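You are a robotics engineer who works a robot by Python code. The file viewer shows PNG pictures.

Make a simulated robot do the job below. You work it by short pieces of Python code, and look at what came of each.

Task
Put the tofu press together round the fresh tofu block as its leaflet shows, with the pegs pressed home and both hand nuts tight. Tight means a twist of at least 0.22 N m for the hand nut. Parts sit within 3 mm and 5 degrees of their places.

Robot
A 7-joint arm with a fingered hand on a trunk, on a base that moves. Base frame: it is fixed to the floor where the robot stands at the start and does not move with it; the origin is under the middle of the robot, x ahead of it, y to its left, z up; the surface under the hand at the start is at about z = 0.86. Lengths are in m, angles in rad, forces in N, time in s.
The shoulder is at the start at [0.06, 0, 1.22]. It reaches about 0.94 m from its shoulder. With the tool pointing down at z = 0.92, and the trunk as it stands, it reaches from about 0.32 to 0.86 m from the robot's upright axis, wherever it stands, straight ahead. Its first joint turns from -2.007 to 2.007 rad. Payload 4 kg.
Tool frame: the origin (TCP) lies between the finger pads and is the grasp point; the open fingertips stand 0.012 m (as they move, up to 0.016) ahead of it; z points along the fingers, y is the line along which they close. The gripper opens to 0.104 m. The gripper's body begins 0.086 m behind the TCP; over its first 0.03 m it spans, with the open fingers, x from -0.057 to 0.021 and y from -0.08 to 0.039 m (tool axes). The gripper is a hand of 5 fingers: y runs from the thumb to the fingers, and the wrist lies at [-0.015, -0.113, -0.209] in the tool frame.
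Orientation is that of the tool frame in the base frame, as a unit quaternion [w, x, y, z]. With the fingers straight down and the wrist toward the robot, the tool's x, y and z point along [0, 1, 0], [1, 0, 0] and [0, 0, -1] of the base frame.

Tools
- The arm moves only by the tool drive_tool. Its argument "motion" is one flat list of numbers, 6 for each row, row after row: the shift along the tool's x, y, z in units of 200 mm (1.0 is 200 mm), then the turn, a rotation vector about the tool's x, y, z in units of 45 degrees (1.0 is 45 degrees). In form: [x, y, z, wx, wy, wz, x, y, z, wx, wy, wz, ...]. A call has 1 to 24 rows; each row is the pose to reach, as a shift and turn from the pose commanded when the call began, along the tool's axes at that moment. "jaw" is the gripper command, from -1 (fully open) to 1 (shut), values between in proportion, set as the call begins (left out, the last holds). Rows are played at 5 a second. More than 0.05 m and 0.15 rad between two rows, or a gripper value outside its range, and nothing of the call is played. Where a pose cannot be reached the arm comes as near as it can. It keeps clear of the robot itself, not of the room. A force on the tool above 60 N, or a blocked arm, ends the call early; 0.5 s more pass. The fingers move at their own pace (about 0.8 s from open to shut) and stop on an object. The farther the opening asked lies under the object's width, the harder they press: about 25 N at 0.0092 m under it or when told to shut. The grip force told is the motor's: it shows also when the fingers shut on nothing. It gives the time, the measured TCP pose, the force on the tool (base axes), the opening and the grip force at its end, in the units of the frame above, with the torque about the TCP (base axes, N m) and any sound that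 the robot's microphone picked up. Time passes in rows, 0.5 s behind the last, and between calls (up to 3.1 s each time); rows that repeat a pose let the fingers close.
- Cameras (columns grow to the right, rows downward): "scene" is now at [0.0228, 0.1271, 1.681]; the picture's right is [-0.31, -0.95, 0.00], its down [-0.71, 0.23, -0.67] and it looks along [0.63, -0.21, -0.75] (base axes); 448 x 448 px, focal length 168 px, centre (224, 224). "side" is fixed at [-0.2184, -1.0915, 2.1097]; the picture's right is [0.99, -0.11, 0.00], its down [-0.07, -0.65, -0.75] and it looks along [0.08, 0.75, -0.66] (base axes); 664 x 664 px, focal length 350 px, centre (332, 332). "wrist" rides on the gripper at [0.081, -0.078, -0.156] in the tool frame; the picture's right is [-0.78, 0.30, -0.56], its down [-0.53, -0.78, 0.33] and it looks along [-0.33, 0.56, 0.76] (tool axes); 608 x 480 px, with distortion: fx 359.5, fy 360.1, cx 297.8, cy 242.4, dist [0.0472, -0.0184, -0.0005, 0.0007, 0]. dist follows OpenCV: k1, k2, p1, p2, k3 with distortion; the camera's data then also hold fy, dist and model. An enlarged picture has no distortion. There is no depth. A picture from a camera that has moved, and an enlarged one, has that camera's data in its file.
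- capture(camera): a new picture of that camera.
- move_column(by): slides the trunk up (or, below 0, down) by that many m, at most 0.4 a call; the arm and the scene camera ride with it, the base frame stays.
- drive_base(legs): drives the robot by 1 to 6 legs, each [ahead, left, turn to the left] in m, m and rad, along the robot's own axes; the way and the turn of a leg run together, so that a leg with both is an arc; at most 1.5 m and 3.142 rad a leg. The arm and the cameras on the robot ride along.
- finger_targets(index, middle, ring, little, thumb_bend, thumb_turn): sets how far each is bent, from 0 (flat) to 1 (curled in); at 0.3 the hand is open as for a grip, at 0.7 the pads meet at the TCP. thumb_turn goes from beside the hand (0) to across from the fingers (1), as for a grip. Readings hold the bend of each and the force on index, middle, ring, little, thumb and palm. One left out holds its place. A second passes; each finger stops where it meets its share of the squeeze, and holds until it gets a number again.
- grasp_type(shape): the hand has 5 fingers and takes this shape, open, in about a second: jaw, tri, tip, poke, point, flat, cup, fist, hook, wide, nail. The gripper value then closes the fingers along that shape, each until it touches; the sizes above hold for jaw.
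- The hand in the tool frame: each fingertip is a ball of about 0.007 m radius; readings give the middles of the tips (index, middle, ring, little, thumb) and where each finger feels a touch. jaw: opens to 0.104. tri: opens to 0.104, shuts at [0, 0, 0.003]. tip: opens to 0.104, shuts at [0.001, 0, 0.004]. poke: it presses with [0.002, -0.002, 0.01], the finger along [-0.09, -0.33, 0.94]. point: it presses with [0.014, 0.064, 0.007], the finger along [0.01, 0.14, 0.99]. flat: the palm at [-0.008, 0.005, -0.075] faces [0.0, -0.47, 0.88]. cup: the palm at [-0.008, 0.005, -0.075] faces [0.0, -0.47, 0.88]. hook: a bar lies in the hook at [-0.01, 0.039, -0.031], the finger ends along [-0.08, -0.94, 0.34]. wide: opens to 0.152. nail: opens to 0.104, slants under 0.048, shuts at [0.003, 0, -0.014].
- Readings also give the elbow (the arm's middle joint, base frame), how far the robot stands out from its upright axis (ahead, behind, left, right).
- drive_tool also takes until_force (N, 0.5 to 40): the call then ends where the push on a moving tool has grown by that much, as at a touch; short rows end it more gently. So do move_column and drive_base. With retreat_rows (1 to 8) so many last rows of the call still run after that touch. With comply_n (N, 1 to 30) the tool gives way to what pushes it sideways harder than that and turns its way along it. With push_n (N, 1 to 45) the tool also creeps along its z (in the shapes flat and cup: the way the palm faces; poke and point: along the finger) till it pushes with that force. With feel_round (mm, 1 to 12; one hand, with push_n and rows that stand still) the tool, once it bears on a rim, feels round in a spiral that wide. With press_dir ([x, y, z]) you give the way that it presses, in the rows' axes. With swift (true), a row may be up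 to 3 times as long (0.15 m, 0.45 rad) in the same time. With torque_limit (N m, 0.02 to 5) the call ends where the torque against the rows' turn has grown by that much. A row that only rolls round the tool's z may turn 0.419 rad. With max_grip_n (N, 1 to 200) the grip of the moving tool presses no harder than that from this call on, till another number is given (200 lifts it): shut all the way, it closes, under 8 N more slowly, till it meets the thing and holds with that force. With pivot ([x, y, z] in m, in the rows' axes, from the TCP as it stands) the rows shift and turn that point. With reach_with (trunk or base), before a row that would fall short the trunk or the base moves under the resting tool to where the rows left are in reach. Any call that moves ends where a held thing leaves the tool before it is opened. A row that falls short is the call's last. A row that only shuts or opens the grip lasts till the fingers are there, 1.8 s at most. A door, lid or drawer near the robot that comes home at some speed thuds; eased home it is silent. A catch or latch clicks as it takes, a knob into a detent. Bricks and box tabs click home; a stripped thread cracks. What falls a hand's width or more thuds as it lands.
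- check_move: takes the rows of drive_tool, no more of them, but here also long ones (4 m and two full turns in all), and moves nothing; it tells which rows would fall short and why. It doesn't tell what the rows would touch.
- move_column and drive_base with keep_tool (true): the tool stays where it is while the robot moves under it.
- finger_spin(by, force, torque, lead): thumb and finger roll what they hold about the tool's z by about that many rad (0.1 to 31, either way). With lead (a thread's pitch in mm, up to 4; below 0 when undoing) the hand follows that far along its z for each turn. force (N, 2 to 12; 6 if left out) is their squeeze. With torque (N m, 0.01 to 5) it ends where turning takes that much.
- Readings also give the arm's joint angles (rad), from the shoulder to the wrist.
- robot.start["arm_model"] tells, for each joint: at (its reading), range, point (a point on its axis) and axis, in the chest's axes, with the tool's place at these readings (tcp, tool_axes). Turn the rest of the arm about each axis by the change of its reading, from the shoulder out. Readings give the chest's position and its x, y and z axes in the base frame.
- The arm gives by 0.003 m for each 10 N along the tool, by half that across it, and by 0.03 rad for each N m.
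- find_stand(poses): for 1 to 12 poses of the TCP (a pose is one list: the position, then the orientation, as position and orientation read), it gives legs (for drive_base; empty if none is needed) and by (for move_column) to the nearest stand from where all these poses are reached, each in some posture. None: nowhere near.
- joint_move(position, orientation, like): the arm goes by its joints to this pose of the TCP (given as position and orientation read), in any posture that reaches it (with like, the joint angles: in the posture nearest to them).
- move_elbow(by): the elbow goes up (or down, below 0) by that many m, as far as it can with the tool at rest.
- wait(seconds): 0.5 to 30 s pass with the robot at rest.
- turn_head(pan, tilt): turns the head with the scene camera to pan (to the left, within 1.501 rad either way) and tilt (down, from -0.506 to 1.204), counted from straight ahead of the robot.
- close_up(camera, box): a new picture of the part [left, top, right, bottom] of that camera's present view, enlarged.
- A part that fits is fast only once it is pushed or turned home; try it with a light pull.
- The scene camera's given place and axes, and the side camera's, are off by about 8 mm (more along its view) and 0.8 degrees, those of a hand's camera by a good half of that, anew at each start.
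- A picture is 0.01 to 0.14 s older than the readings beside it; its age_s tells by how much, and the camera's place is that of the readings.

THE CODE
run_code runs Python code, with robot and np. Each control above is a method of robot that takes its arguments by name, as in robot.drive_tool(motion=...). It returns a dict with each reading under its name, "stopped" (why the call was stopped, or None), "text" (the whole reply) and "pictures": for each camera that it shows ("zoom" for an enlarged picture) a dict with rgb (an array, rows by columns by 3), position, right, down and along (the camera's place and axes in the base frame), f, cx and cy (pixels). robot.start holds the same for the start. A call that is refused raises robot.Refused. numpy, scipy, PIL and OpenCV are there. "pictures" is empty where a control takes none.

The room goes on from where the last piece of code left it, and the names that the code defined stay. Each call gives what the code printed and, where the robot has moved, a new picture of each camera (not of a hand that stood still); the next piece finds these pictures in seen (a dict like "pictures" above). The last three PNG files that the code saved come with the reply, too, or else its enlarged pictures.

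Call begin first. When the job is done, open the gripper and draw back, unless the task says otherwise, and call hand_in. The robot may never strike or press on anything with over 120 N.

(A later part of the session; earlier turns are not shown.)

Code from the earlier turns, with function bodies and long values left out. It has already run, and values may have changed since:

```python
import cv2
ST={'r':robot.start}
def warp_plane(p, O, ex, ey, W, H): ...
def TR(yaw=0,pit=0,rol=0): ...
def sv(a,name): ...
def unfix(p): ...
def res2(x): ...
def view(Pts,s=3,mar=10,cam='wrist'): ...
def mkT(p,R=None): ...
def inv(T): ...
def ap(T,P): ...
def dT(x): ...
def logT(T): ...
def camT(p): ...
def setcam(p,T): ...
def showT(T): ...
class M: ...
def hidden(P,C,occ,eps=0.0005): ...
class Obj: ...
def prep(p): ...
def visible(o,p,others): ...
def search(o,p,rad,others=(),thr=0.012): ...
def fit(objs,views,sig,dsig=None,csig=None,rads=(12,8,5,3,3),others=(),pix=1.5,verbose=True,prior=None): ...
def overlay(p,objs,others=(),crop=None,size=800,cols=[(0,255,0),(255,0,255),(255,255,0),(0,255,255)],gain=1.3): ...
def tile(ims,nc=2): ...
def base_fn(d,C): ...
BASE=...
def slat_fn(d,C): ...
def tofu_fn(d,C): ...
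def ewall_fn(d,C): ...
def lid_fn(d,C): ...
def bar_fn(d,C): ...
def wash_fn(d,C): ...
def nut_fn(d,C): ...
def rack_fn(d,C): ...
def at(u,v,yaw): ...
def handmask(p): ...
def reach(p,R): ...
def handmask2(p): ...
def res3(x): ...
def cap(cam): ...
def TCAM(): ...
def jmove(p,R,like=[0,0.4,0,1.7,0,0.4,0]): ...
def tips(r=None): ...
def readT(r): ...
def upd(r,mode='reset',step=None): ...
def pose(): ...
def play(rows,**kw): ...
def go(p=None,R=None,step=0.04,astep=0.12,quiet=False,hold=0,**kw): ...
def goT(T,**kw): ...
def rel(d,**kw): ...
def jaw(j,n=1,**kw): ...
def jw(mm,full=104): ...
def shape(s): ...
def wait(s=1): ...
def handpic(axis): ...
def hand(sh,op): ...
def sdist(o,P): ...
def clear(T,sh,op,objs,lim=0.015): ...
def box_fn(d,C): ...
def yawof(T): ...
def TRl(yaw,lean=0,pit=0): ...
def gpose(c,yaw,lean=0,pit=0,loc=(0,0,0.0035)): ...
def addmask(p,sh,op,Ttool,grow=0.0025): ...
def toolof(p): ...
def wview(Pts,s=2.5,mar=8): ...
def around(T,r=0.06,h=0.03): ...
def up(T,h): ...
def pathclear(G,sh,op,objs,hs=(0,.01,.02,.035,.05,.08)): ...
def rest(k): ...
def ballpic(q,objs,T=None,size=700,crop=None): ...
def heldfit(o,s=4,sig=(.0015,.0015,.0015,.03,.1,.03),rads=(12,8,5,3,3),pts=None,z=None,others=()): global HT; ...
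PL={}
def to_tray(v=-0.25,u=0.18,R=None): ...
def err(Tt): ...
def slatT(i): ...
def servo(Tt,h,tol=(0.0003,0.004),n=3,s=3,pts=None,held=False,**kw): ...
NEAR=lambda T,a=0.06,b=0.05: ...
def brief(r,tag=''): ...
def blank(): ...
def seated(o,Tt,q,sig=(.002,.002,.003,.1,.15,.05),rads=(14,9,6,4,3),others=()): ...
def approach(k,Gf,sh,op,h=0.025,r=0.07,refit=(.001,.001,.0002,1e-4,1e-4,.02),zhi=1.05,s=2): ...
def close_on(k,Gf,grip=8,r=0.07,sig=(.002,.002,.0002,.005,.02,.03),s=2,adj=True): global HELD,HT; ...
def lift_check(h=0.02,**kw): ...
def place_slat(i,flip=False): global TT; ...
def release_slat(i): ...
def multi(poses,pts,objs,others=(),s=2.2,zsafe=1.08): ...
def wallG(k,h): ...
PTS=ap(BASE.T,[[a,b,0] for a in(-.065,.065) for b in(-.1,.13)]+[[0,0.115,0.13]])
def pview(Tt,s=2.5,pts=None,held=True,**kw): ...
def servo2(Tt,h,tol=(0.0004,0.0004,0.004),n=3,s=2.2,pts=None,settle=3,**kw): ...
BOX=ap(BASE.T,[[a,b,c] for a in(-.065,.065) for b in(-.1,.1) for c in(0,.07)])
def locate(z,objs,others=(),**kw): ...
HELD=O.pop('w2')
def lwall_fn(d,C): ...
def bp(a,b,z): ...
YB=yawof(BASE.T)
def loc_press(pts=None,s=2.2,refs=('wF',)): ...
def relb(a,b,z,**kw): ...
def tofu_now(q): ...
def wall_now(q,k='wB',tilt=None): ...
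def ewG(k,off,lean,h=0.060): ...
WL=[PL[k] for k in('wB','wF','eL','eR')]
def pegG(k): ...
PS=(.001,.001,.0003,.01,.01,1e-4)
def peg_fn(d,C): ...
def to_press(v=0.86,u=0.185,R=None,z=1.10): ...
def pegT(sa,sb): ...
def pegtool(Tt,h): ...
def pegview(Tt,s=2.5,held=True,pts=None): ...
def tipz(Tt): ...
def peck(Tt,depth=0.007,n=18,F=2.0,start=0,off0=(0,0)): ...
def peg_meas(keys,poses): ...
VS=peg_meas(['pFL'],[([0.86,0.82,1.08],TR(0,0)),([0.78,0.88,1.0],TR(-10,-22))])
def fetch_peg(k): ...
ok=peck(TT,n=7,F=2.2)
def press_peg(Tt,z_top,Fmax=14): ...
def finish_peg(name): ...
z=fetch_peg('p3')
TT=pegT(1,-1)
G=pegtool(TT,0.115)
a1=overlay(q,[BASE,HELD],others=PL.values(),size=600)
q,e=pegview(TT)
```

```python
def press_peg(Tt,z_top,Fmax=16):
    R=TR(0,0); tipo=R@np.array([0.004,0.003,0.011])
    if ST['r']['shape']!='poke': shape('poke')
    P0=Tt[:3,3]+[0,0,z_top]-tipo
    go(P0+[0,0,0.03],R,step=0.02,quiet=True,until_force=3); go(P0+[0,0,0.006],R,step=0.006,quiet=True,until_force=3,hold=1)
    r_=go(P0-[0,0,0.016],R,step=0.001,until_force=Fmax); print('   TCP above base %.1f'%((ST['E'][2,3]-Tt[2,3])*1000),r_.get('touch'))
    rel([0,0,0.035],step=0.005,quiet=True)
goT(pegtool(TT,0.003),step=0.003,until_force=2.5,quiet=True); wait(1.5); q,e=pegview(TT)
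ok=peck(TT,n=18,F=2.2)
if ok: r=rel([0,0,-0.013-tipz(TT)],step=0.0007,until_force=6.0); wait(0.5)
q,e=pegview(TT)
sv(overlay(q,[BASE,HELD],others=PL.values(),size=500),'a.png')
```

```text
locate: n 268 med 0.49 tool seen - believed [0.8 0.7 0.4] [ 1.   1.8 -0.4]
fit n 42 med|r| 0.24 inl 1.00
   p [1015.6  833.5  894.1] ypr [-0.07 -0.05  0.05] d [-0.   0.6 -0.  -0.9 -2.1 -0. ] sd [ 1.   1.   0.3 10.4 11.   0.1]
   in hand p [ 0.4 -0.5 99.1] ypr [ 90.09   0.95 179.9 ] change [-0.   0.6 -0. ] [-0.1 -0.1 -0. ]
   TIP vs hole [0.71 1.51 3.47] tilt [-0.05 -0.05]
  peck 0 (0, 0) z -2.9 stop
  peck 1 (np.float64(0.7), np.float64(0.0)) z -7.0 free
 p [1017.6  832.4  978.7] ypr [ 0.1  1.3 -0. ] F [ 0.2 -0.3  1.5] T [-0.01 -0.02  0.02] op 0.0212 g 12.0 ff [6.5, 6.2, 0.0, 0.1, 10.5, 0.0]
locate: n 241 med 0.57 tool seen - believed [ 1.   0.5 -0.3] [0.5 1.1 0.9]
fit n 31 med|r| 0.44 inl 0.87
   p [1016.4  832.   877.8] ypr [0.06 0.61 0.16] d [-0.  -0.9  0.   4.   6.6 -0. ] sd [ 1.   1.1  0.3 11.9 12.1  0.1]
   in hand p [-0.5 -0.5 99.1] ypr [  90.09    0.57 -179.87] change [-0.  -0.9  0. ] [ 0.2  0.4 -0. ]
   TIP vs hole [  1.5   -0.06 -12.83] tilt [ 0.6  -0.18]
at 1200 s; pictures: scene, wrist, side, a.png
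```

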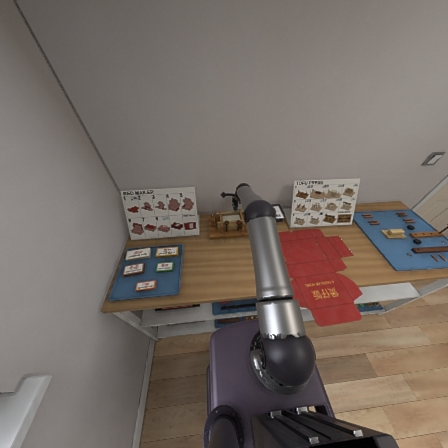

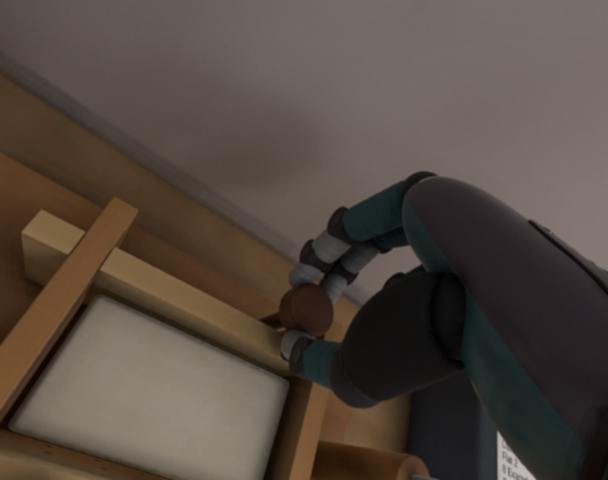

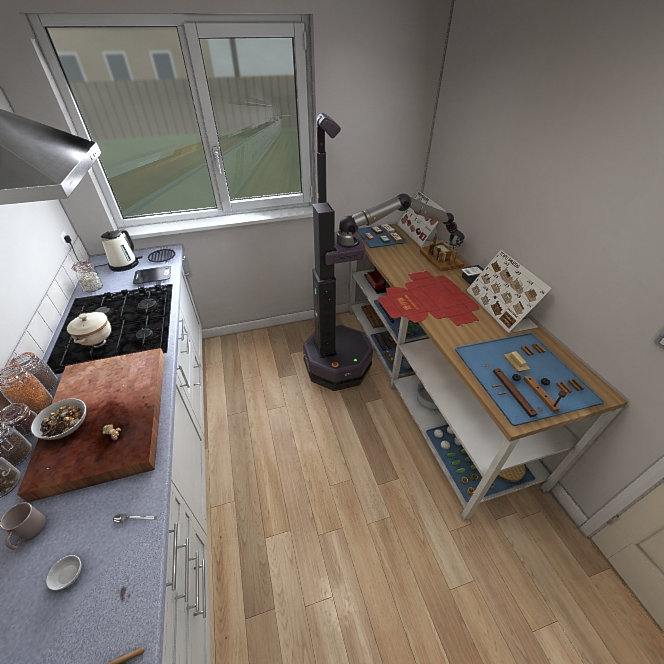

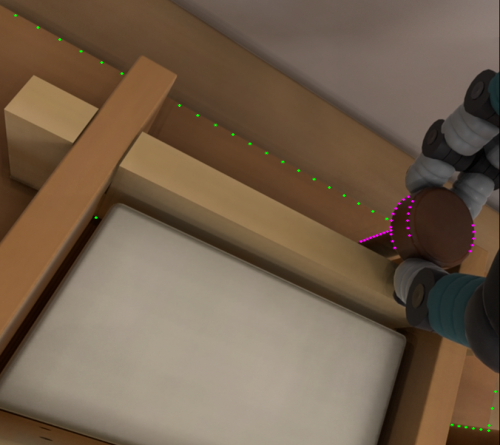

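```python
finish_peg('pBR')
z=fetch_peg('p4')
to_press(v=0.88,u=0.19,z=1.11)
TT=pegT(1,1); PGP=ap(BASE.T,[[a,b,c] for a in(-.05,.09) for b in(-.07,.145) for c in(0,.07)]+[[0,0.115,0.13]])
go(bp(-90,20,220),TR(0,0),quiet=True); G=pegtool(TT,0.115); assert reach(G[:3,3],G[:3,:3]); goT(G,quiet=True,step=0.02)
r=goT(pegtool(TT,0.085),step=0.01,until_force=3,hold=1); wait(1.5)
q,e=pegview(TT,s=2.2)
r=goT(pegtool(TT,0.02),step=0.005,until_force=3,hold=1); assert not r['stopped']; wait(1.5)
q,e=pegview(TT,s=2.2)
goT(pegtool(TT,0.003),step=0.003,until_force=2.5,quiet=True); wait(1.5); q,e=pegview(TT,s=2.2)
ok=peck(TT,n=18,F=2.2)
if ok: r=rel([0,0,-0.013-tipz(TT)],step=0.0007,until_force=6.0); wait(0.5)
q,e=pegview(TT,s=2.2)
sv(overlay(q,[BASE,HELD],others=PL.values(),size=500),'a.png')
```

```text
(off the aim by [ -0.9   1.6  -8.4 -11.8   4.6   3.2] )
 p [1013.5  827.1  984. ] ypr [-0.2 -0.7  0.3] F [-0.5  0.9 14. ] T [ 0.05 -0.08  0.  ] op 0.0 g 0.1 ff [13.4, 0.0, 0.0, 0.0, 0.0, 0.1]
    >> heard: snap
   TCP above base 93.4 [[0.0051, 0.0052, 0.0112], None, None, None, None]
   (off the aim by [ 0.3 -2.7  9.6 11.8 -4.7  0. ] )
robot (array([ 0.1552, -0.3614,  1.2202]), np.float64(-0.05541257548728673))
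robot (array([ 0.1552, -0.3614,  1.2202]), np.float64(-0.05541257548728673))
clear {}
 p [ 762.4 -422.4  996.2] ypr [-0.2  0.   0. ] F [-0.4  0.1  0.6] T [-0.02  0.02 -0.04] op 0.0411 g 0.1 ff [0.0, 0.0, 0.1, 0.1, 0.1, 0.0]
locate: n 400 med 0.31 tool seen - believed [ 0.3  0.1 -0.3] [-0.3  0.2 -0.3]
fit n 89 med|r| 0.45 inl 0.93
   p [ 760.5 -422.9  865.4] ypr [-0.    0.42  0.22] d [ 0.2  0.3 -0.   3.6 -2.7 -0. ] sd [0.5 0.6 0.3 6.  5.9 0.1]
J [0.326, 0.721, 0.197, 1.778, 0.124, 0.016, -0.34] elbow [0.4997, -0.3549, 1.483]
 p [ 761.1 -423.6  966.3] ypr [ 0.3 -0.1  0.1] F [-0.9 -0.4  0. ] T [-0.01  0.01 -0.03] op 0.0411 g 0.1 ff [0.0, 0.1, 0.0, 0.1, 0.1, 0.0]
locate: n 393 med 0.31 tool seen - believed [ 0.3 -0.6  0.3] [-1.7  0.9  4.3]
 p [ 762.1 -424.5  965. ] ypr [-0.2  0.1  0.1] F [-0.   0.1  0. ] T [-0.01 -0.01  0.01] op 0.0218 g 9.3 ff [4.2, 3.3, 0.0, 0.0, 7.4, 0.1]
   touch [[0.0058, 0.0122, 0.0036], [-0.0057, 0.0119, 0.0039], None, None, [0.0009, -0.0133, 0.0028]]
locate: n 297 med 0.26 tool seen - believed [ 0.  -0.7 -0.4] [ 0.1  0.2 -1.4]
fit n 60 med|r| 0.52 inl 0.88
   p [ 760.2 -423.1  865.4] ypr [-0.    0.4   0.37] d [-0.2 -0.2 -0.   2.6 -0.4 -0. ] sd [0.4 0.4 0.3 5.4 7.2 0.1]
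in hand p [ 0.7 -1.9 99.3] ypr [  89.9    -0.38 -179.64]
 p [ 761.4 -423.1 1001.1] ypr [-0.2  0.1  0.1] F [-0.1 -0.  -0.5] T [ 0.01  0.03 -0.04] op 0.0199 g 9.9 ff [4.8, 3.5, 0.0, 0.0, 8.4, 0.0]
fit n 72 med|r| 0.23 inl 0.92
   p [ 758.  -422.8  900.5] ypr [-0.01  1.52 -0.02] d [-2.1  0.2  0.  -6.8 19.4  0. ] sd [0.3 0.3 0.4 3.5 4.4 0.1]
   in hand p [ 0.8 -4.  99.3] ypr [ 89.89  -1.49 179.97] change [-2.1  0.2  0. ] [-0.4  1.1  0. ]
robot (array([0.1542, 0.8785, 1.2179]), np.float64(0.04913435638291297))
robot (array([0.1888, 0.8814, 1.2187]), np.float64(0.04349281835497365))
 p [1012.6  903.1 1074.1] ypr [-0.2 -1.3  0.1] F [-0.1  0.1 -0.7] T [0.02 0.03 0.01] op 0.0193 g 12.6 ff [7.2, 4.1, 0.0, 0.0, 10.6, 0.0]
locate: n 413 med 0.66 tool seen - believed [ 0.4 -0.3 -0.8] [0.9 0.8 3.3]
fit n 71 med|r| 0.42 inl 0.83
   p [1013.7  903.5  974.5] ypr [ 0.17 -0.17  0.7 ] d [ 0.9  0.2 -0.  11.6 -4.9  0. ] sd [0.9 0.9 0.3 9.4 9.3 0.1]
   in hand p [ 1.  -3.1 99.3] ypr [  89.9    -1.22 -179.37] change [ 0.9  0.2 -0. ] [ 0.7 -0.3  0. ]
   TIP vs hole [ 1.06 -0.46 83.91] tilt [-0.19 -0.7 ]
 p [1013.8  904.9 1012.4] ypr [-0.  -1.3 -0.4] F [0.2 0.6 0.1] T [-0.04 -0.   -0.02] op 0.02 g 11.9 ff [6.2, 4.6, 0.1, 0.0, 10.4, 0.0]
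locate: n 361 med 0.67 tool seen - believed [-0.5  0.6  0.5] [ 1.6 -0.8  1.8]
fit n 51 med|r| 0.36 inl 0.98
   p [1012.9  905.6  911.4] ypr [ 0.24 -0.4   0.35] d [ 0.6  0.6 -0.   3.8 -5.8 -0. ] sd [ 1.   1.   0.3 10.5 10.8  0.1]
   in hand p [ 1.7 -2.5 99.3] ypr [  89.9    -0.88 -179.15] change [ 0.6  0.6 -0. ] [ 0.2 -0.3 -0. ]
   TIP vs hole [ 0.36  1.64 20.75] tilt [-0.41 -0.33]
locate: n 333 med 0.70 tool seen - believed [ 1.2 -0.7 -0.7] [-0.  -1.5  1.2]
fit n 40 med|r| 0.18 inl 0.97
   p [1014.1  903.   892.9] ypr [ 0.28 -0.19  0.04] d [ 0.   0.  -0.   1.  -0.8  0. ] sd [ 1.   1.1  0.3 11.  11.5  0.1]
   in hand p [ 1.7 -2.5 99.3] ypr [  89.9    -0.83 -179.09] change [ 0.  0. -0.] [ 0.1 -0.   0. ]
   TIP vs hole [ 1.48 -0.94  2.26] tilt [-0.19 -0.03]
  peck 0 (0, 0) z -2.9 stop
  peck 1 (np.float64(0.7), np.float64(0.0)) z -4.1 stop
 p [1013.8  905.   978.4] ypr [ 0.1 -1.  -1.1] F [-0.9 -0.1  2.7] T [0.01 0.03 0.  ] op 0.0187 g 12.0 ff [7.6, 5.9, 0.0, 0.0, 11.3, 0.1]
locate: n 302 med 0.73 tool seen - believed [ 0.8  0.4 -0.3] [ 0.7 -1.   2.3]
fit n 26 med|r| 0.54 inl 0.92
   p [1013.7  904.5  878. ] ypr [ 0.26 -0.23 -0.26] d [-0.7  0.  -0.  -2.   0.6  0. ] sd [ 1.2  1.2  0.3 12.2 13.6  0.1]
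   in hand p [ 1.7 -3.2 99.3] ypr [  89.9    -0.87 -179.21] change [-0.7  0.  -0. ] [-0.1  0.   0. ]
   TIP vs hole [  1.06   0.61 -12.62] tilt [-0.22  0.27]
at 1282 s; pictures: scene, wrist, side, a.png
```

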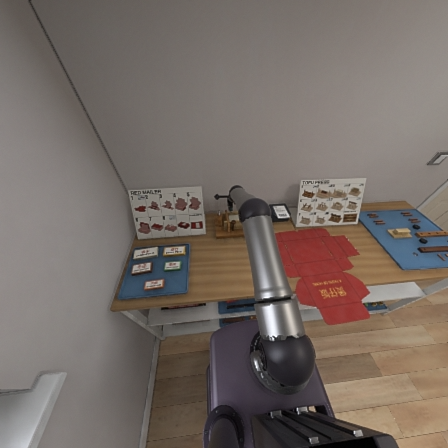

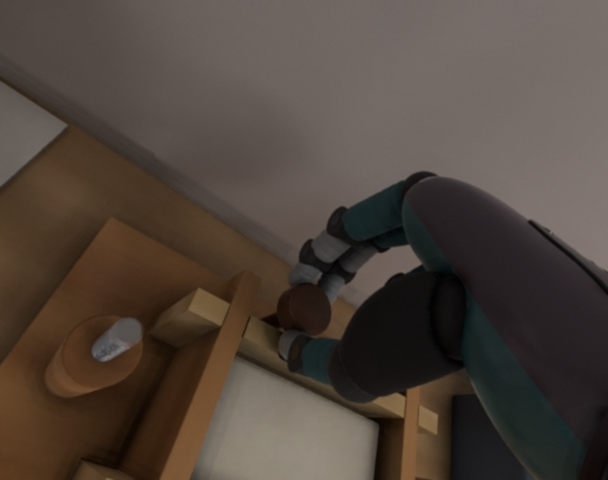

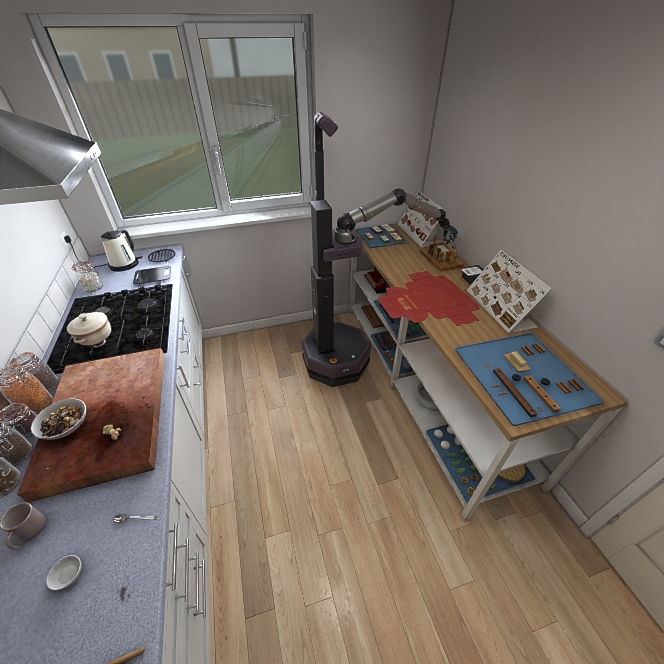

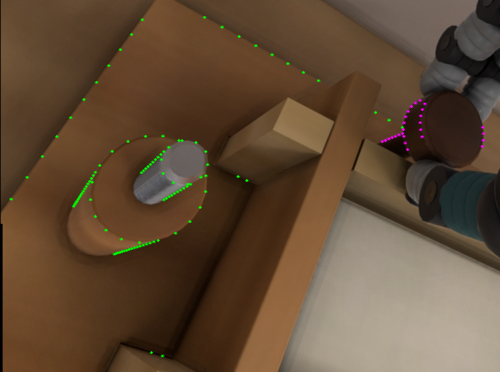

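```python
finish_peg('pBL')
PK4=['pFL','pFR','pBL','pBR']
VS=peg_meas(PK4,[([0.90,0.77,1.09],TR(0,0)),([0.90,0.93,1.09],TR(-50,0)),([0.78,0.84,1.01],TR(-5,-22))])
fit(WL,VS,(.001,.001,.002,.01,.02,.01),rads=(10,6,4,3),others=[BASE]+list(PL.values()),verbose=False)
fit(PL['tofu'],VS,(.002,.002,.001,.003,.003,.02),rads=(10,6,4,3),others=[BASE]+list(PL.values()))
for k in('wB','wF','eL','eR','tofu'): print(k,showT(inv(BASE.T)@PL[k].T))
sv(tile([overlay(q,[PL[k] for k in PK4],others=[BASE]+list(PL.values()),size=600,crop=BOX) for q in VS[1:]]),'a.png')
```

```text
(off the aim by [-1.8  1.6 -8.7 -8.7  2.1  3.2] )
 p [1011.2  898.1  984.3] ypr [-0.2 -0.5  0.1] F [ 1.4 -1.1 13.8] T [ 0.02 -0.03 -0.03] op 0.0 g 0.2 ff [13.3, 0.0, 0.1, 0.0, 0.0, 0.1]
    >> heard: snap
   TCP above base 93.7 [[0.0056, 0.0028, 0.0096], None, None, None, None]
   (off the aim by [ 2.8 -2.2  9.1 11.5 -1.9  0. ] )
locate: n 540 med 0.41 tool seen - believed [ 0.4  0.6 -0.3] [-0.7 -0.1  0.1]
locate: n 480 med 0.60 tool seen - believed [-0.4 -1.9 -0.4] [1.1 0.2 3.2]
locate: n 564 med 0.57 tool seen - believed [-0.2 -0.8  0.5] [-0.2 -1.5 -0.3]
pFL tip [-55.1  35.9 -19.2] top [-55.8  36.1  82.9]
pFR tip [-55.8 -35.5 -20.8] top [-59.8 -35.1  81.2]
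pBL tip [ 55.4  36.3 -20.7] top [57.2 37.6 81.4]
pBR tip [ 55.7 -36.2 -20.3] top [ 58.  -36.4  81.8]
fit n 210 med|r| 0.32 inl 0.90
   p [958.4 865.9 901.7] ypr [ 1.75  0.04 -0.02] d [ 0.1  0.6  0.7 -0.2 -0.5  0.2] sd [0.2 0.3 0.3 2.8 2.8 4.3]
wB p [39.5 -0.  -5.3] ypr [ 0.1  -1.24  0.04]
wF p [-39.4   0.4  -5.8] ypr [ 0.16 -0.01  0.25]
eL p [-0.7 65.5  1.3] ypr [-89.95  -0.12   0.14]
eR p [ -0.4 -65.9   1.3] ypr [89.91  0.14 -0.2 ]
tofu p [-0.5 -0.3 11.1] ypr [-0.06  0.04 -0.02]
at 1309 s; pictures: scene, wrist, side, a.png
```

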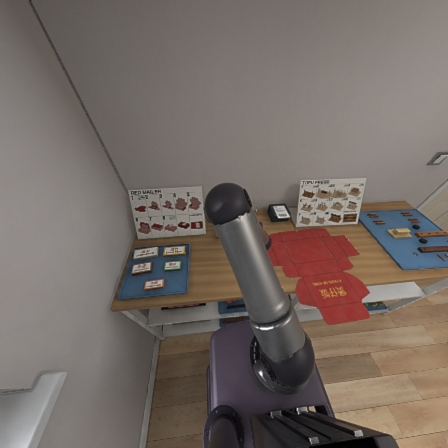

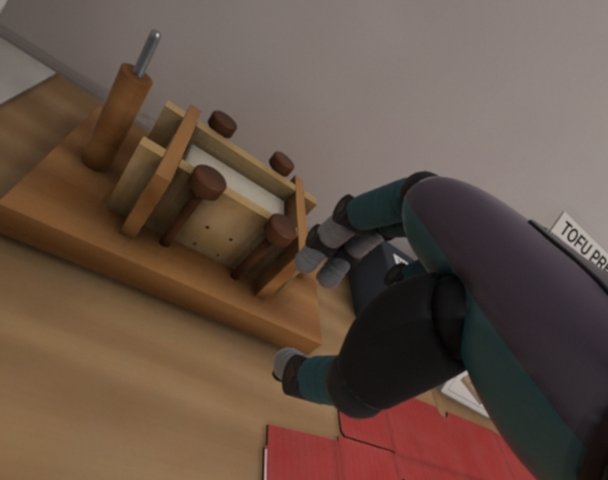

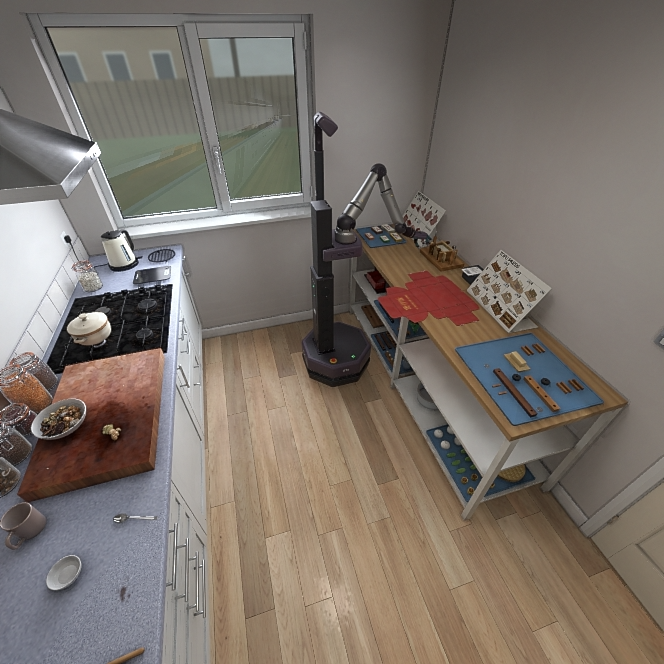

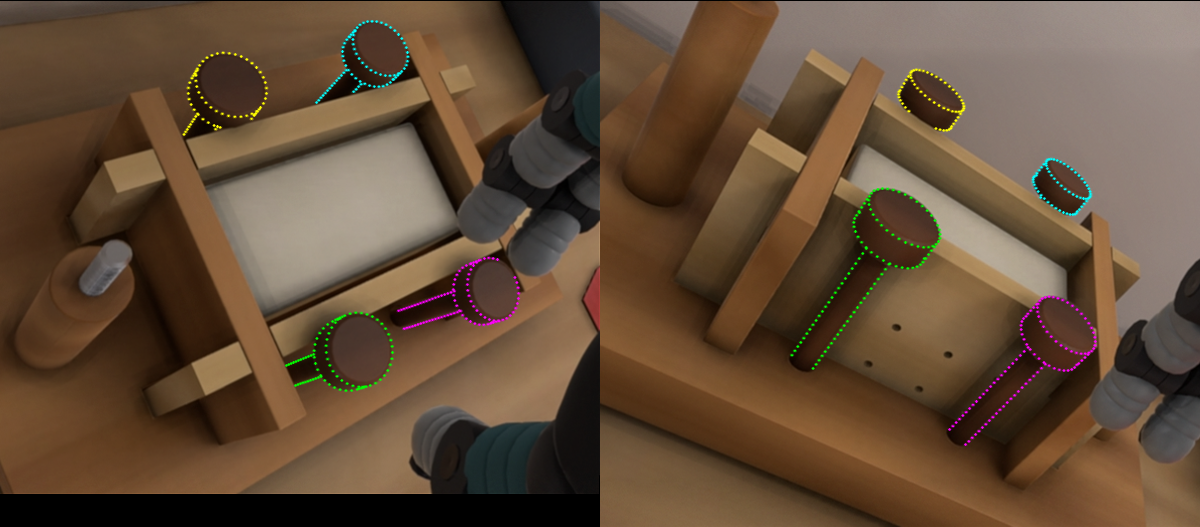

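```python
go([0.76,0.80,1.03],quiet=True)
R=TR(0,-58); print(reach([0.79,0.785,0.975],R))
go([0.76,0.785,1.03],R,quiet=True); r=upd(robot.move_elbow(by=0.2),'keep'); print(r['elbow'])
go([0.79,0.785,0.975],R,step=0.01,until_force=4,hold=1)
z=wview(ap(BASE.T,[[a,b,c] for a in(-.07,.07) for b in(-.13,.13) for c in(-0.02,.13)]),2.5); q,dd=locate(z,[BASE]+WL,others=PL.values())
z2_=wview(ap(BASE.T,[[-.055,b,c] for b in(-.06,.06) for c in(0.06,.09)]),6); z2_=setcam(z2_,camT(q))
print(ap(inv(BASE.T),q['position']))
def lev(p,a,b0,b1,z0,z1,k=8):
    return (warp_plane(p,bp(a,b1,z1),bp(a,b0,z1)-bp(a,b1,z1),bp(a,b1,z0)-bp(a,b1,z1),int((b1-b0)*k),int((z1-z0)*k))*1.7).clip(0,255).astype(np.uint8).copy()
im=lev(z2_,-55,-62,62,58,92)
for zz in range(60,92,2): cv2.line(im,(490,(92-zz)*8),(500,(92-zz)*8),(255,255,0),1); cv2.putText(im,str(zz),(502,(92-zz)*8+4),0,0.33,(255,255,0))
sv(tile([overlay(q,[BASE]+WL,others=PL.values(),size=900),im],1),'a.png')
```

```text
True
[0.3962, 0.9156, 1.3878]
 p [790.2 784.7 975.2] ypr [  0.2 -57.8  -0.2] F [ 0.1 -0.4 -0.5] T [-0.   -0.01  0.03] op 0.0418 g 0.1 ff [0.0, 0.0, 0.1, 0.0, 0.0, 0.1]
locate: n 544 med 0.52 tool seen - believed [-0.5 -0.6 -0.4] [-1.6  0.2 -0.3]
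[-0.3417  0.0139  0.0957]
at 1317 s; pictures: scene, wrist, side, a.png
```

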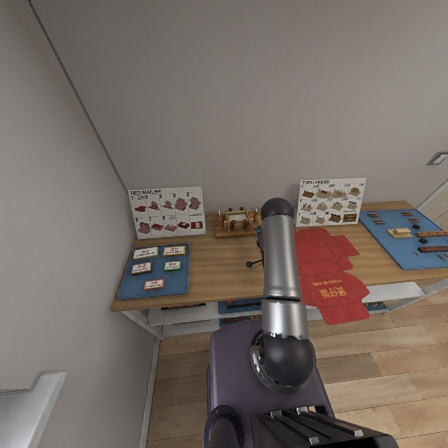

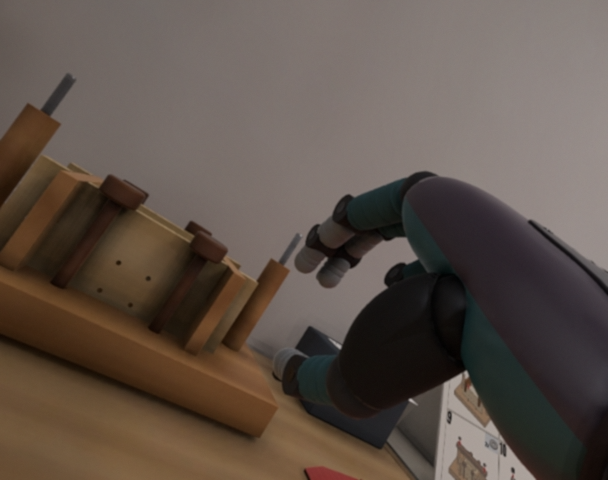

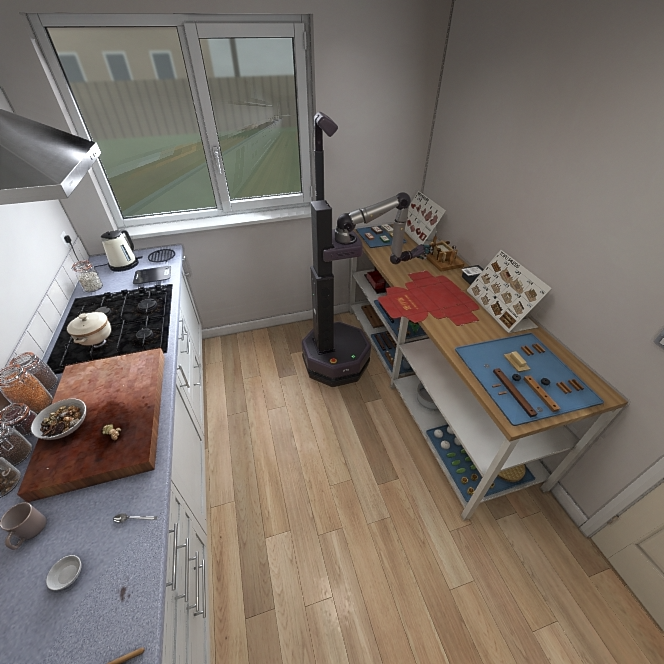

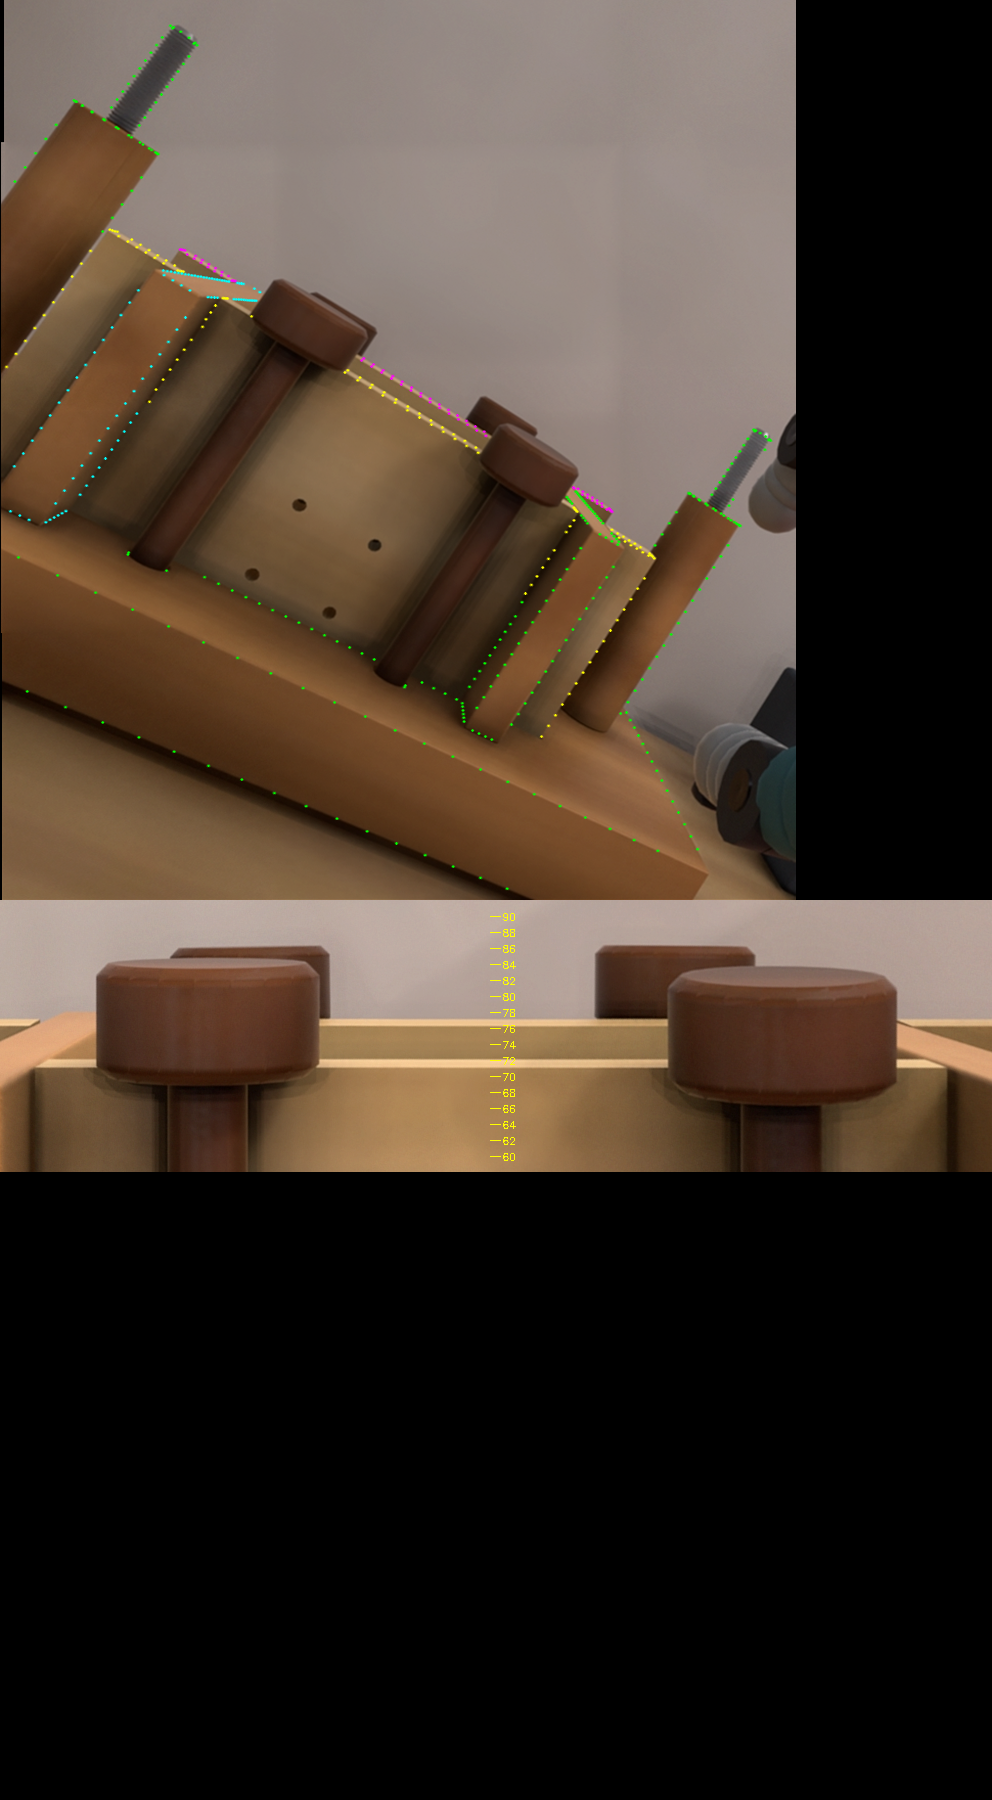

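```python
go([0.76,0.80,1.06],quiet=True); go([0.78,0.82,1.08],TR(0,-8),quiet=True)
r=upd(robot.move_elbow(by=0.2),'keep'); print(r['joint angles'])
def headc(k,dz): return ap(PL[k].T,[0,0,PL[k].dims['gh']+0.0011-dz])
def loc_press(pts=None,s=2.2,refs=('wF','eL','eR')):
    z=wview(np.vstack([PTS,BOX]) if pts is None else pts,s); return locate(z,[BASE]+[PL[k] for k in refs],others=[o for k,o in PL.items() if k not in refs])[0]
k='pFR'; G=gpose(headc(k,0.0052),YB,0,-8,loc=(-0.0003,-0.001,0.0035))
print(clear(G,'tri',36,{a:o for a,o in PL.items() if a!=k},0.006))
goT(up(G,0.08),quiet=True,jaw=jw(38)); goT(up(G,0.015),step=0.015,until_force=3,quiet=True,hold=1)
q=loc_press(); goT(up(G,0.004),step=0.003,quiet=True); r=goT(G,step=0.0007,until_force=2.2); print(r.get('touch'))
q=loc_press(); print('TCP',showT(inv(BASE.T)@ST['E']))
r=jaw(1,max_grip_n=20); wait(1.5); brief(ST['r']); print(ST['r']['touch'])
for i in range(8):
    r=rel([0,0,0.001],step=0.0005,hold=2)
    if r['mean force'][2]<-16: break
    if i in(2,4): 
        q=loc_press(); fit(PL[k],[q],(.0003,.0003,.003,.015,.015,1e-4),rads=(12,8,5,3),others=[BASE]+list(PL.values()),verbose=False); print('top',(ap(inv(BASE.T)@PL[k].T,[0,0,.102])*1000).round(1))
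        if i==4: break
sv(overlay(q,[PL[k],PL['wF']],others=[BASE]+list(PL.values()),size=600,crop=around(pegT(-1,-1),0.035,0.09)),'a.png')
```

```text
[0.375, 0.485, 0.223, 1.925, -1.002, -0.065, 0.805]
{'wF': (np.float64(2.2), [8, 25, 4])}
locate: n 416 med 0.57 tool seen - believed [ 0.8 -0.3  0.9] [ 0.4  0.7 -0.2]
 p [900.8 829.1 971.3] ypr [ 1.5 -8.1  0.1] F [ 0.6 -0.2  0. ] T [ 0.01  0.03 -0.01] op 0.0363 g 0.1 ff [0.0, 0.1, 0.0, 0.0, 0.1, 0.0]
None
locate: n 365 med 0.52 tool seen - believed [-0.1 -0.3 -0.3] [ 0.6  1.6 -0.8]
TCP p [-59.2 -35.2  80.4] ypr [ 89.92  -0.05 172.08]
 p [901.1 829.2 970.2] ypr [ 1.7 -8.1  0.1] F [-0.3 -0.2  1.9] T [-0.01  0.03  0.02] op 0.019 g 20.4 ff [11.1, 9.4, 0.0, 0.1, 19.0, 0.0]
[[0.0071, 0.0134, 0.0039], [-0.0072, 0.0132, 0.0041], None, None, [0.0001, -0.0134, 0.0036]]
 p [901.2 829.1 970.3] ypr [ 1.5 -8.1  0.1] F [ 0.2 -0.9  0.1] T [ 0.02  0.04 -0.04] op 0.019 g 19.6 ff [10.4, 8.5, 0.0, 0.0, 19.0, 0.1]
 p [900.3 830.  971.4] ypr [ 1.6 -7.9 -0.1] F [-0.3 -0.6 -2.2] T [ 0.01  0.04 -0.01] op 0.019 g 20.4 ff [10.3, 7.5, 0.1, 0.0, 18.8, 0.0]
 p [900.7 830.2 971.7] ypr [ 1.6 -8.1 -0.1] F [-0.2 -0.6 -2.9] T [-0.05  0.01  0.06] op 0.0185 g 20.0 ff [12.7, 9.7, 0.1, 0.1, 19.1, 0.0]
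locate: n 372 med 0.60 tool seen - believed [ 0.6  0.9 -1.6] [-0.3  1.3  1.9]
top [-59.2 -34.1  81.1]
 p [900.4 830.3 971.9] ypr [ 1.6 -8.1 -0.1] F [ 1.1 -0.4 -5.5] T [-0.03  0.04  0.02] op 0.0184 g 19.8 ff [12.7, 9.5, 0.0, 0.0, 17.9, 0.1]
 p [901.9 829.5 973.9] ypr [ 1.7 -7.9 -0.1] F [ 0.6 -0.  -8.7] T [-0.03  0.02  0.04] op 0.0181 g 20.0 ff [12.3, 9.2, 0.0, 0.0, 17.8, 0.1]
locate: n 373 med 0.53 tool seen - believed [ 0.5 -0.3  0.1] [-0.   1.2 -0.3]
top [-58.8 -34.2  82.8]
at 1338 s; pictures: scene, wrist, side, a.png
```

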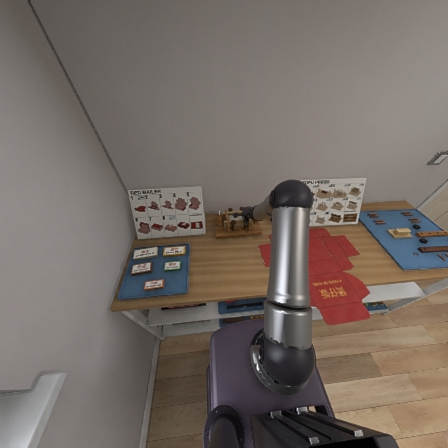

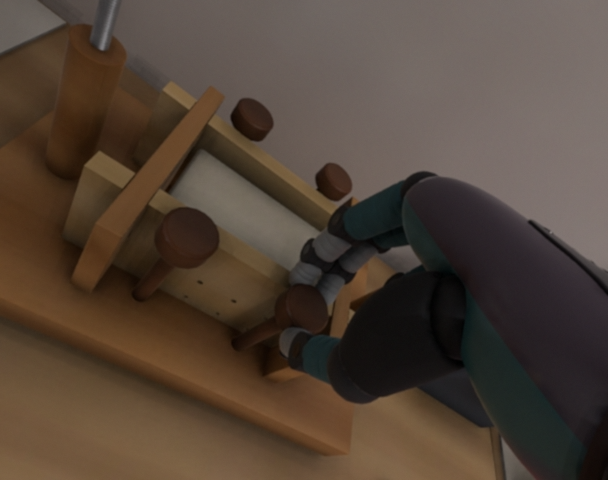

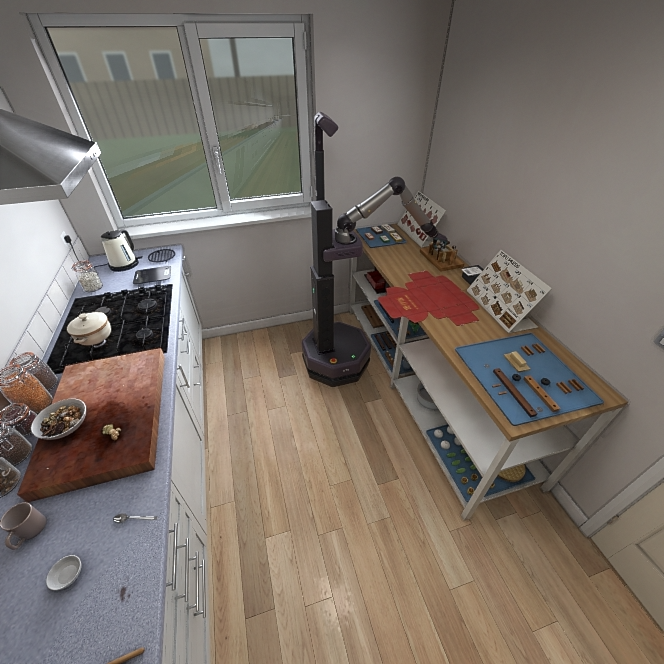

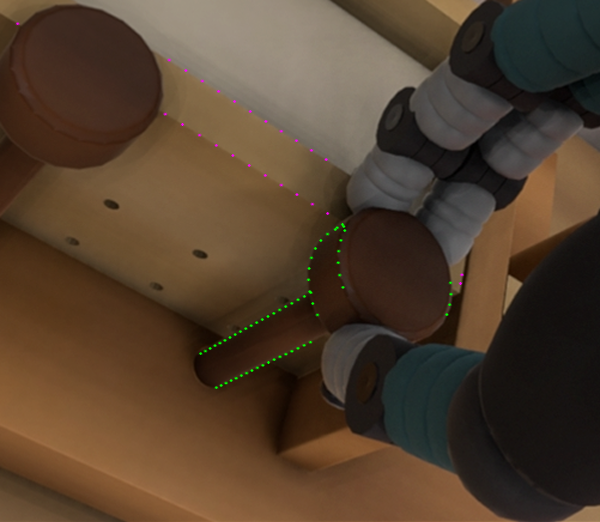

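```python
import inspect
z=wview(np.vstack([ap(BASE.T,[[a,b,zz] for a in(-.075,-.02) for b in(-.06,-.01) for zz in (0.05,0.095)])]),2.5,3)
sv(z['rgb'],'a.png')
sv(overlay(z,[PL['pFR'],PL['wF'],PL['eR'],PL['pFL']]),'b.png')
```

```text
at 1338 s; pictures: a.png, b.png
```

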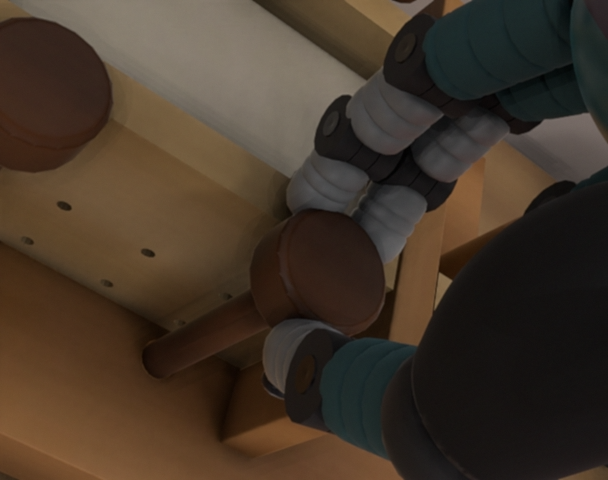

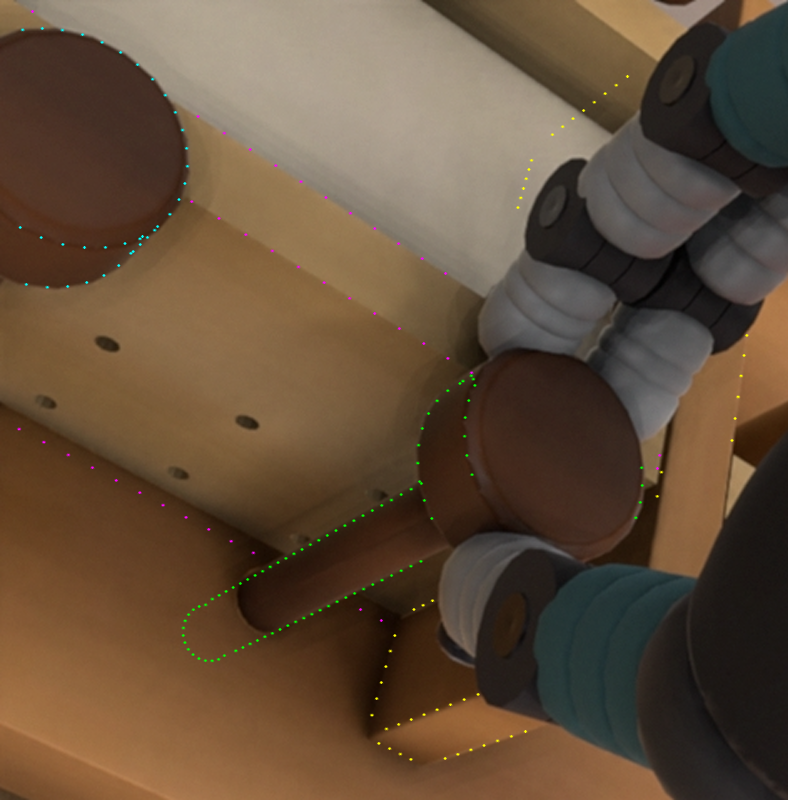

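```python
def pegfit(k,s=2.5,save=True):
    sa=1 if k[1]=='B' else -1; sb=1 if k[2]=='L' else -1
    z=wview(np.vstack([ap(BASE.T,[[sa*a,b,zz] for a in(.08,.02) for b in(sb*.06,-sb*.05) for zz in (0.0,0.095)])]),s,3)
    q,dd=locate(z,[BASE]+[o for kk,o in PL.items() if kk[0] in 'e' or (kk[0]=='p' and kk!=k)],others=list(PL.values()))
    fit(PL[k],[q],(.0003,.0003,.002,.02,.02,1e-4),rads=(10,6,4,3),others=[BASE]+list(PL.values()),verbose=False)
    Tl=inv(BASE.T)@PL[k].T; print(k,'tip',(Tl[:3,3]*1000).round(1),'top',(ap(Tl,[0,0,PL[k].dims['gh']])*1000).round(1))
    if save: sv(overlay(q,[PL[k],PL['wF'],PL['wB']],others=list(PL.values())),'b.png')
    return q
for k in ['wF','wB']: print(k,showT(inv(BASE.T)@PL[k].T),PL[k].dims)
relb(1.5,-0.6,0.5,step=0.001,hold=3)
q=pegfit('pFR')
relb(1.5,-0.6,0,step=0.001,hold=3)
q=pegfit('pFR')
```

```text
wF p [-39.4   0.4  -5.8] ypr [ 0.16 -0.01  0.25] {'wl': np.float64(0.18045962510574579), 'wh': np.float64(0.07591176469911891), 'wt': np.float64(0.012209168940174124), 'wn': np.float64(0.065549241813164), 'wnw': 0.0128, 'wnd': np.float64(0.034890539451135384), 'wf': 0.0, 'wfh': np.float64(0.009775530946252142)}
wB p [39.5 -0.  -5.3] ypr [ 0.1  -1.24  0.04] {'wl': np.float64(0.18045962510574579), 'wh': np.float64(0.07591176469911891), 'wt': np.float64(0.012209168940174124), 'wn': np.float64(0.065549241813164), 'wnw': 0.0128, 'wnd': np.float64(0.034890539451135384), 'wf': 0.0, 'wfh': np.float64(0.009775530946252142)}
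 p [902.1 830.4 974.1] ypr [ 1.7 -7.9 -0.1] F [-0.  -0.7 -7.7] T [-0.05  0.07  0.  ] op 0.0181 g 19.4 ff [12.3, 9.2, 0.0, 0.0, 18.4, 0.0]
locate: n 313 med 0.62 tool seen - believed [-0.9  0.7 -0.3] [ 0.  -0.4 -0.2]
pFR tip [-55.7 -35.3 -18.9] top [-58.2 -33.8  83.1]
 p [903.6 829.9 974.7] ypr [ 1.7 -7.8  0.1] F [-0.8 -0.9 -4.6] T [-0.01  0.11  0.03] op 0.018 g 20.1 ff [12.1, 9.4, 0.1, 0.0, 19.1, 0.0]
locate: n 316 med 0.59 tool seen - believed [-0.3  0.2 -0.1] [ 0.1 -0.  -0.2]
pFR tip [-55.7 -35.3 -18.2] top [-57.3 -34.   83.8]
at 1340 s; pictures: scene, wrist, side, b.png
```

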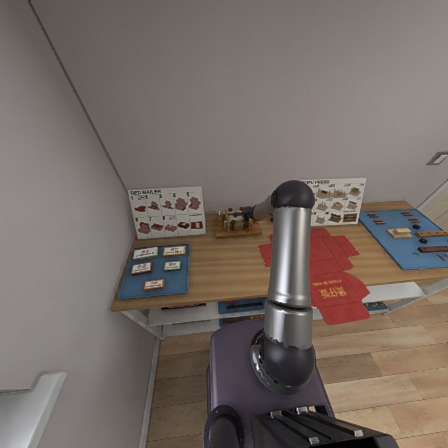

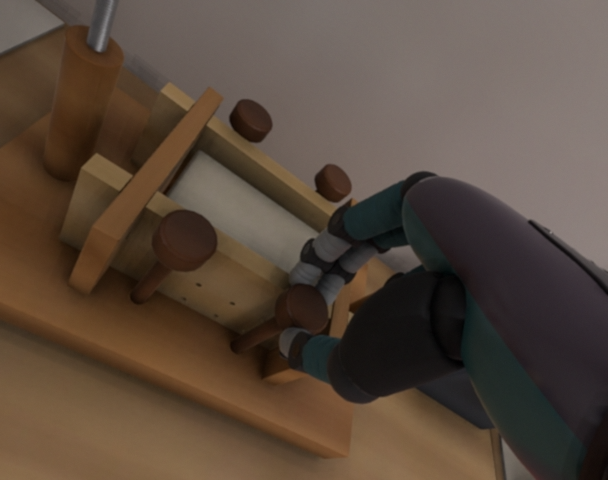

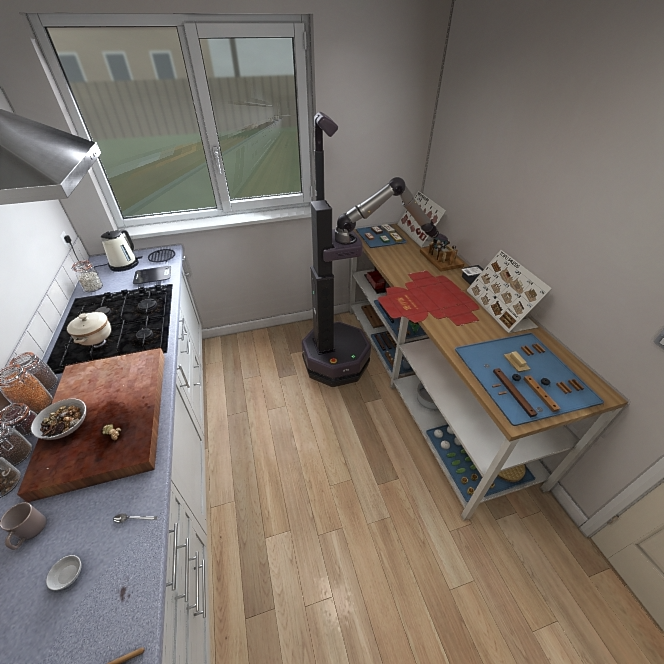

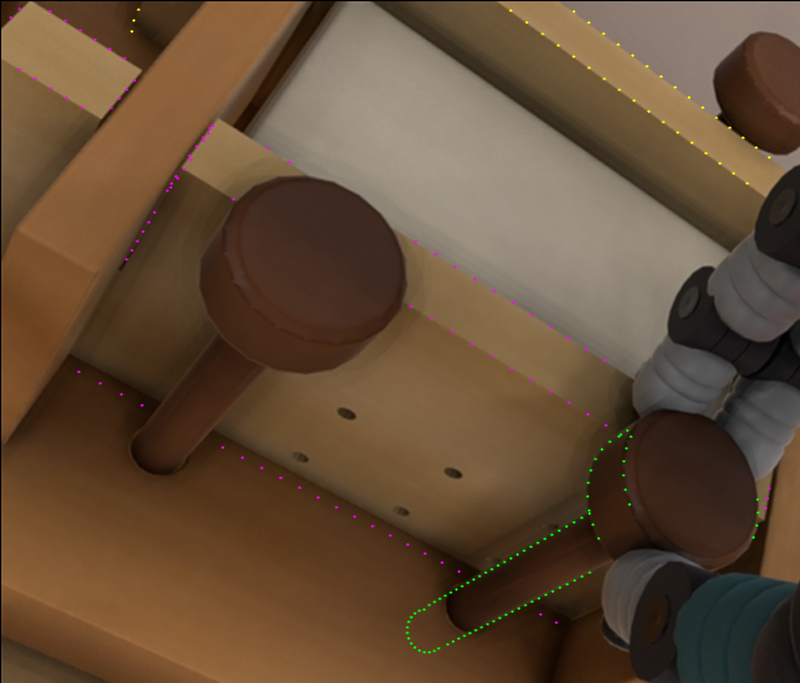

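```python
relb(1.5,-1.0,0,step=0.001,hold=3)
q=pegfit('pFR')
relb(1.2,-0.8,0,step=0.001,hold=3)
q=pegfit('pFR')
```

```text
p [904.1 828.5 975. ] ypr [ 1.7 -7.8  0.1] F [-2.1 -0.1 -2.9] T [-0.03  0.19  0.02] op 0.018 g 19.9 ff [12.1, 9.1, 0.0, 0.0, 20.1, 0.0]
locate: n 318 med 0.54 tool seen - believed [-0.1  0.   0. ] [-0.1  0.5 -0.3]
pFR tip [-55.7 -35.3 -17.4] top [-56.3 -34.7  84.7]
 p [906.  828.4 974.5] ypr [ 1.6 -7.8  0.1] F [-2.3 -0.1 -4.6] T [-0.03  0.17 -0.03] op 0.0175 g 19.9 ff [11.0, 6.5, 0.0, 0.0, 19.3, 0.0]
locate: n 321 med 0.55 tool seen - believed [0.4 0.1 0.6] [ 0.  -0.2  0.1]
pFR tip [-55.7 -35.3 -16.8] top [-54.9 -35.1  85.3]
at 1342 s; pictures: scene, wrist, side, b.png
```

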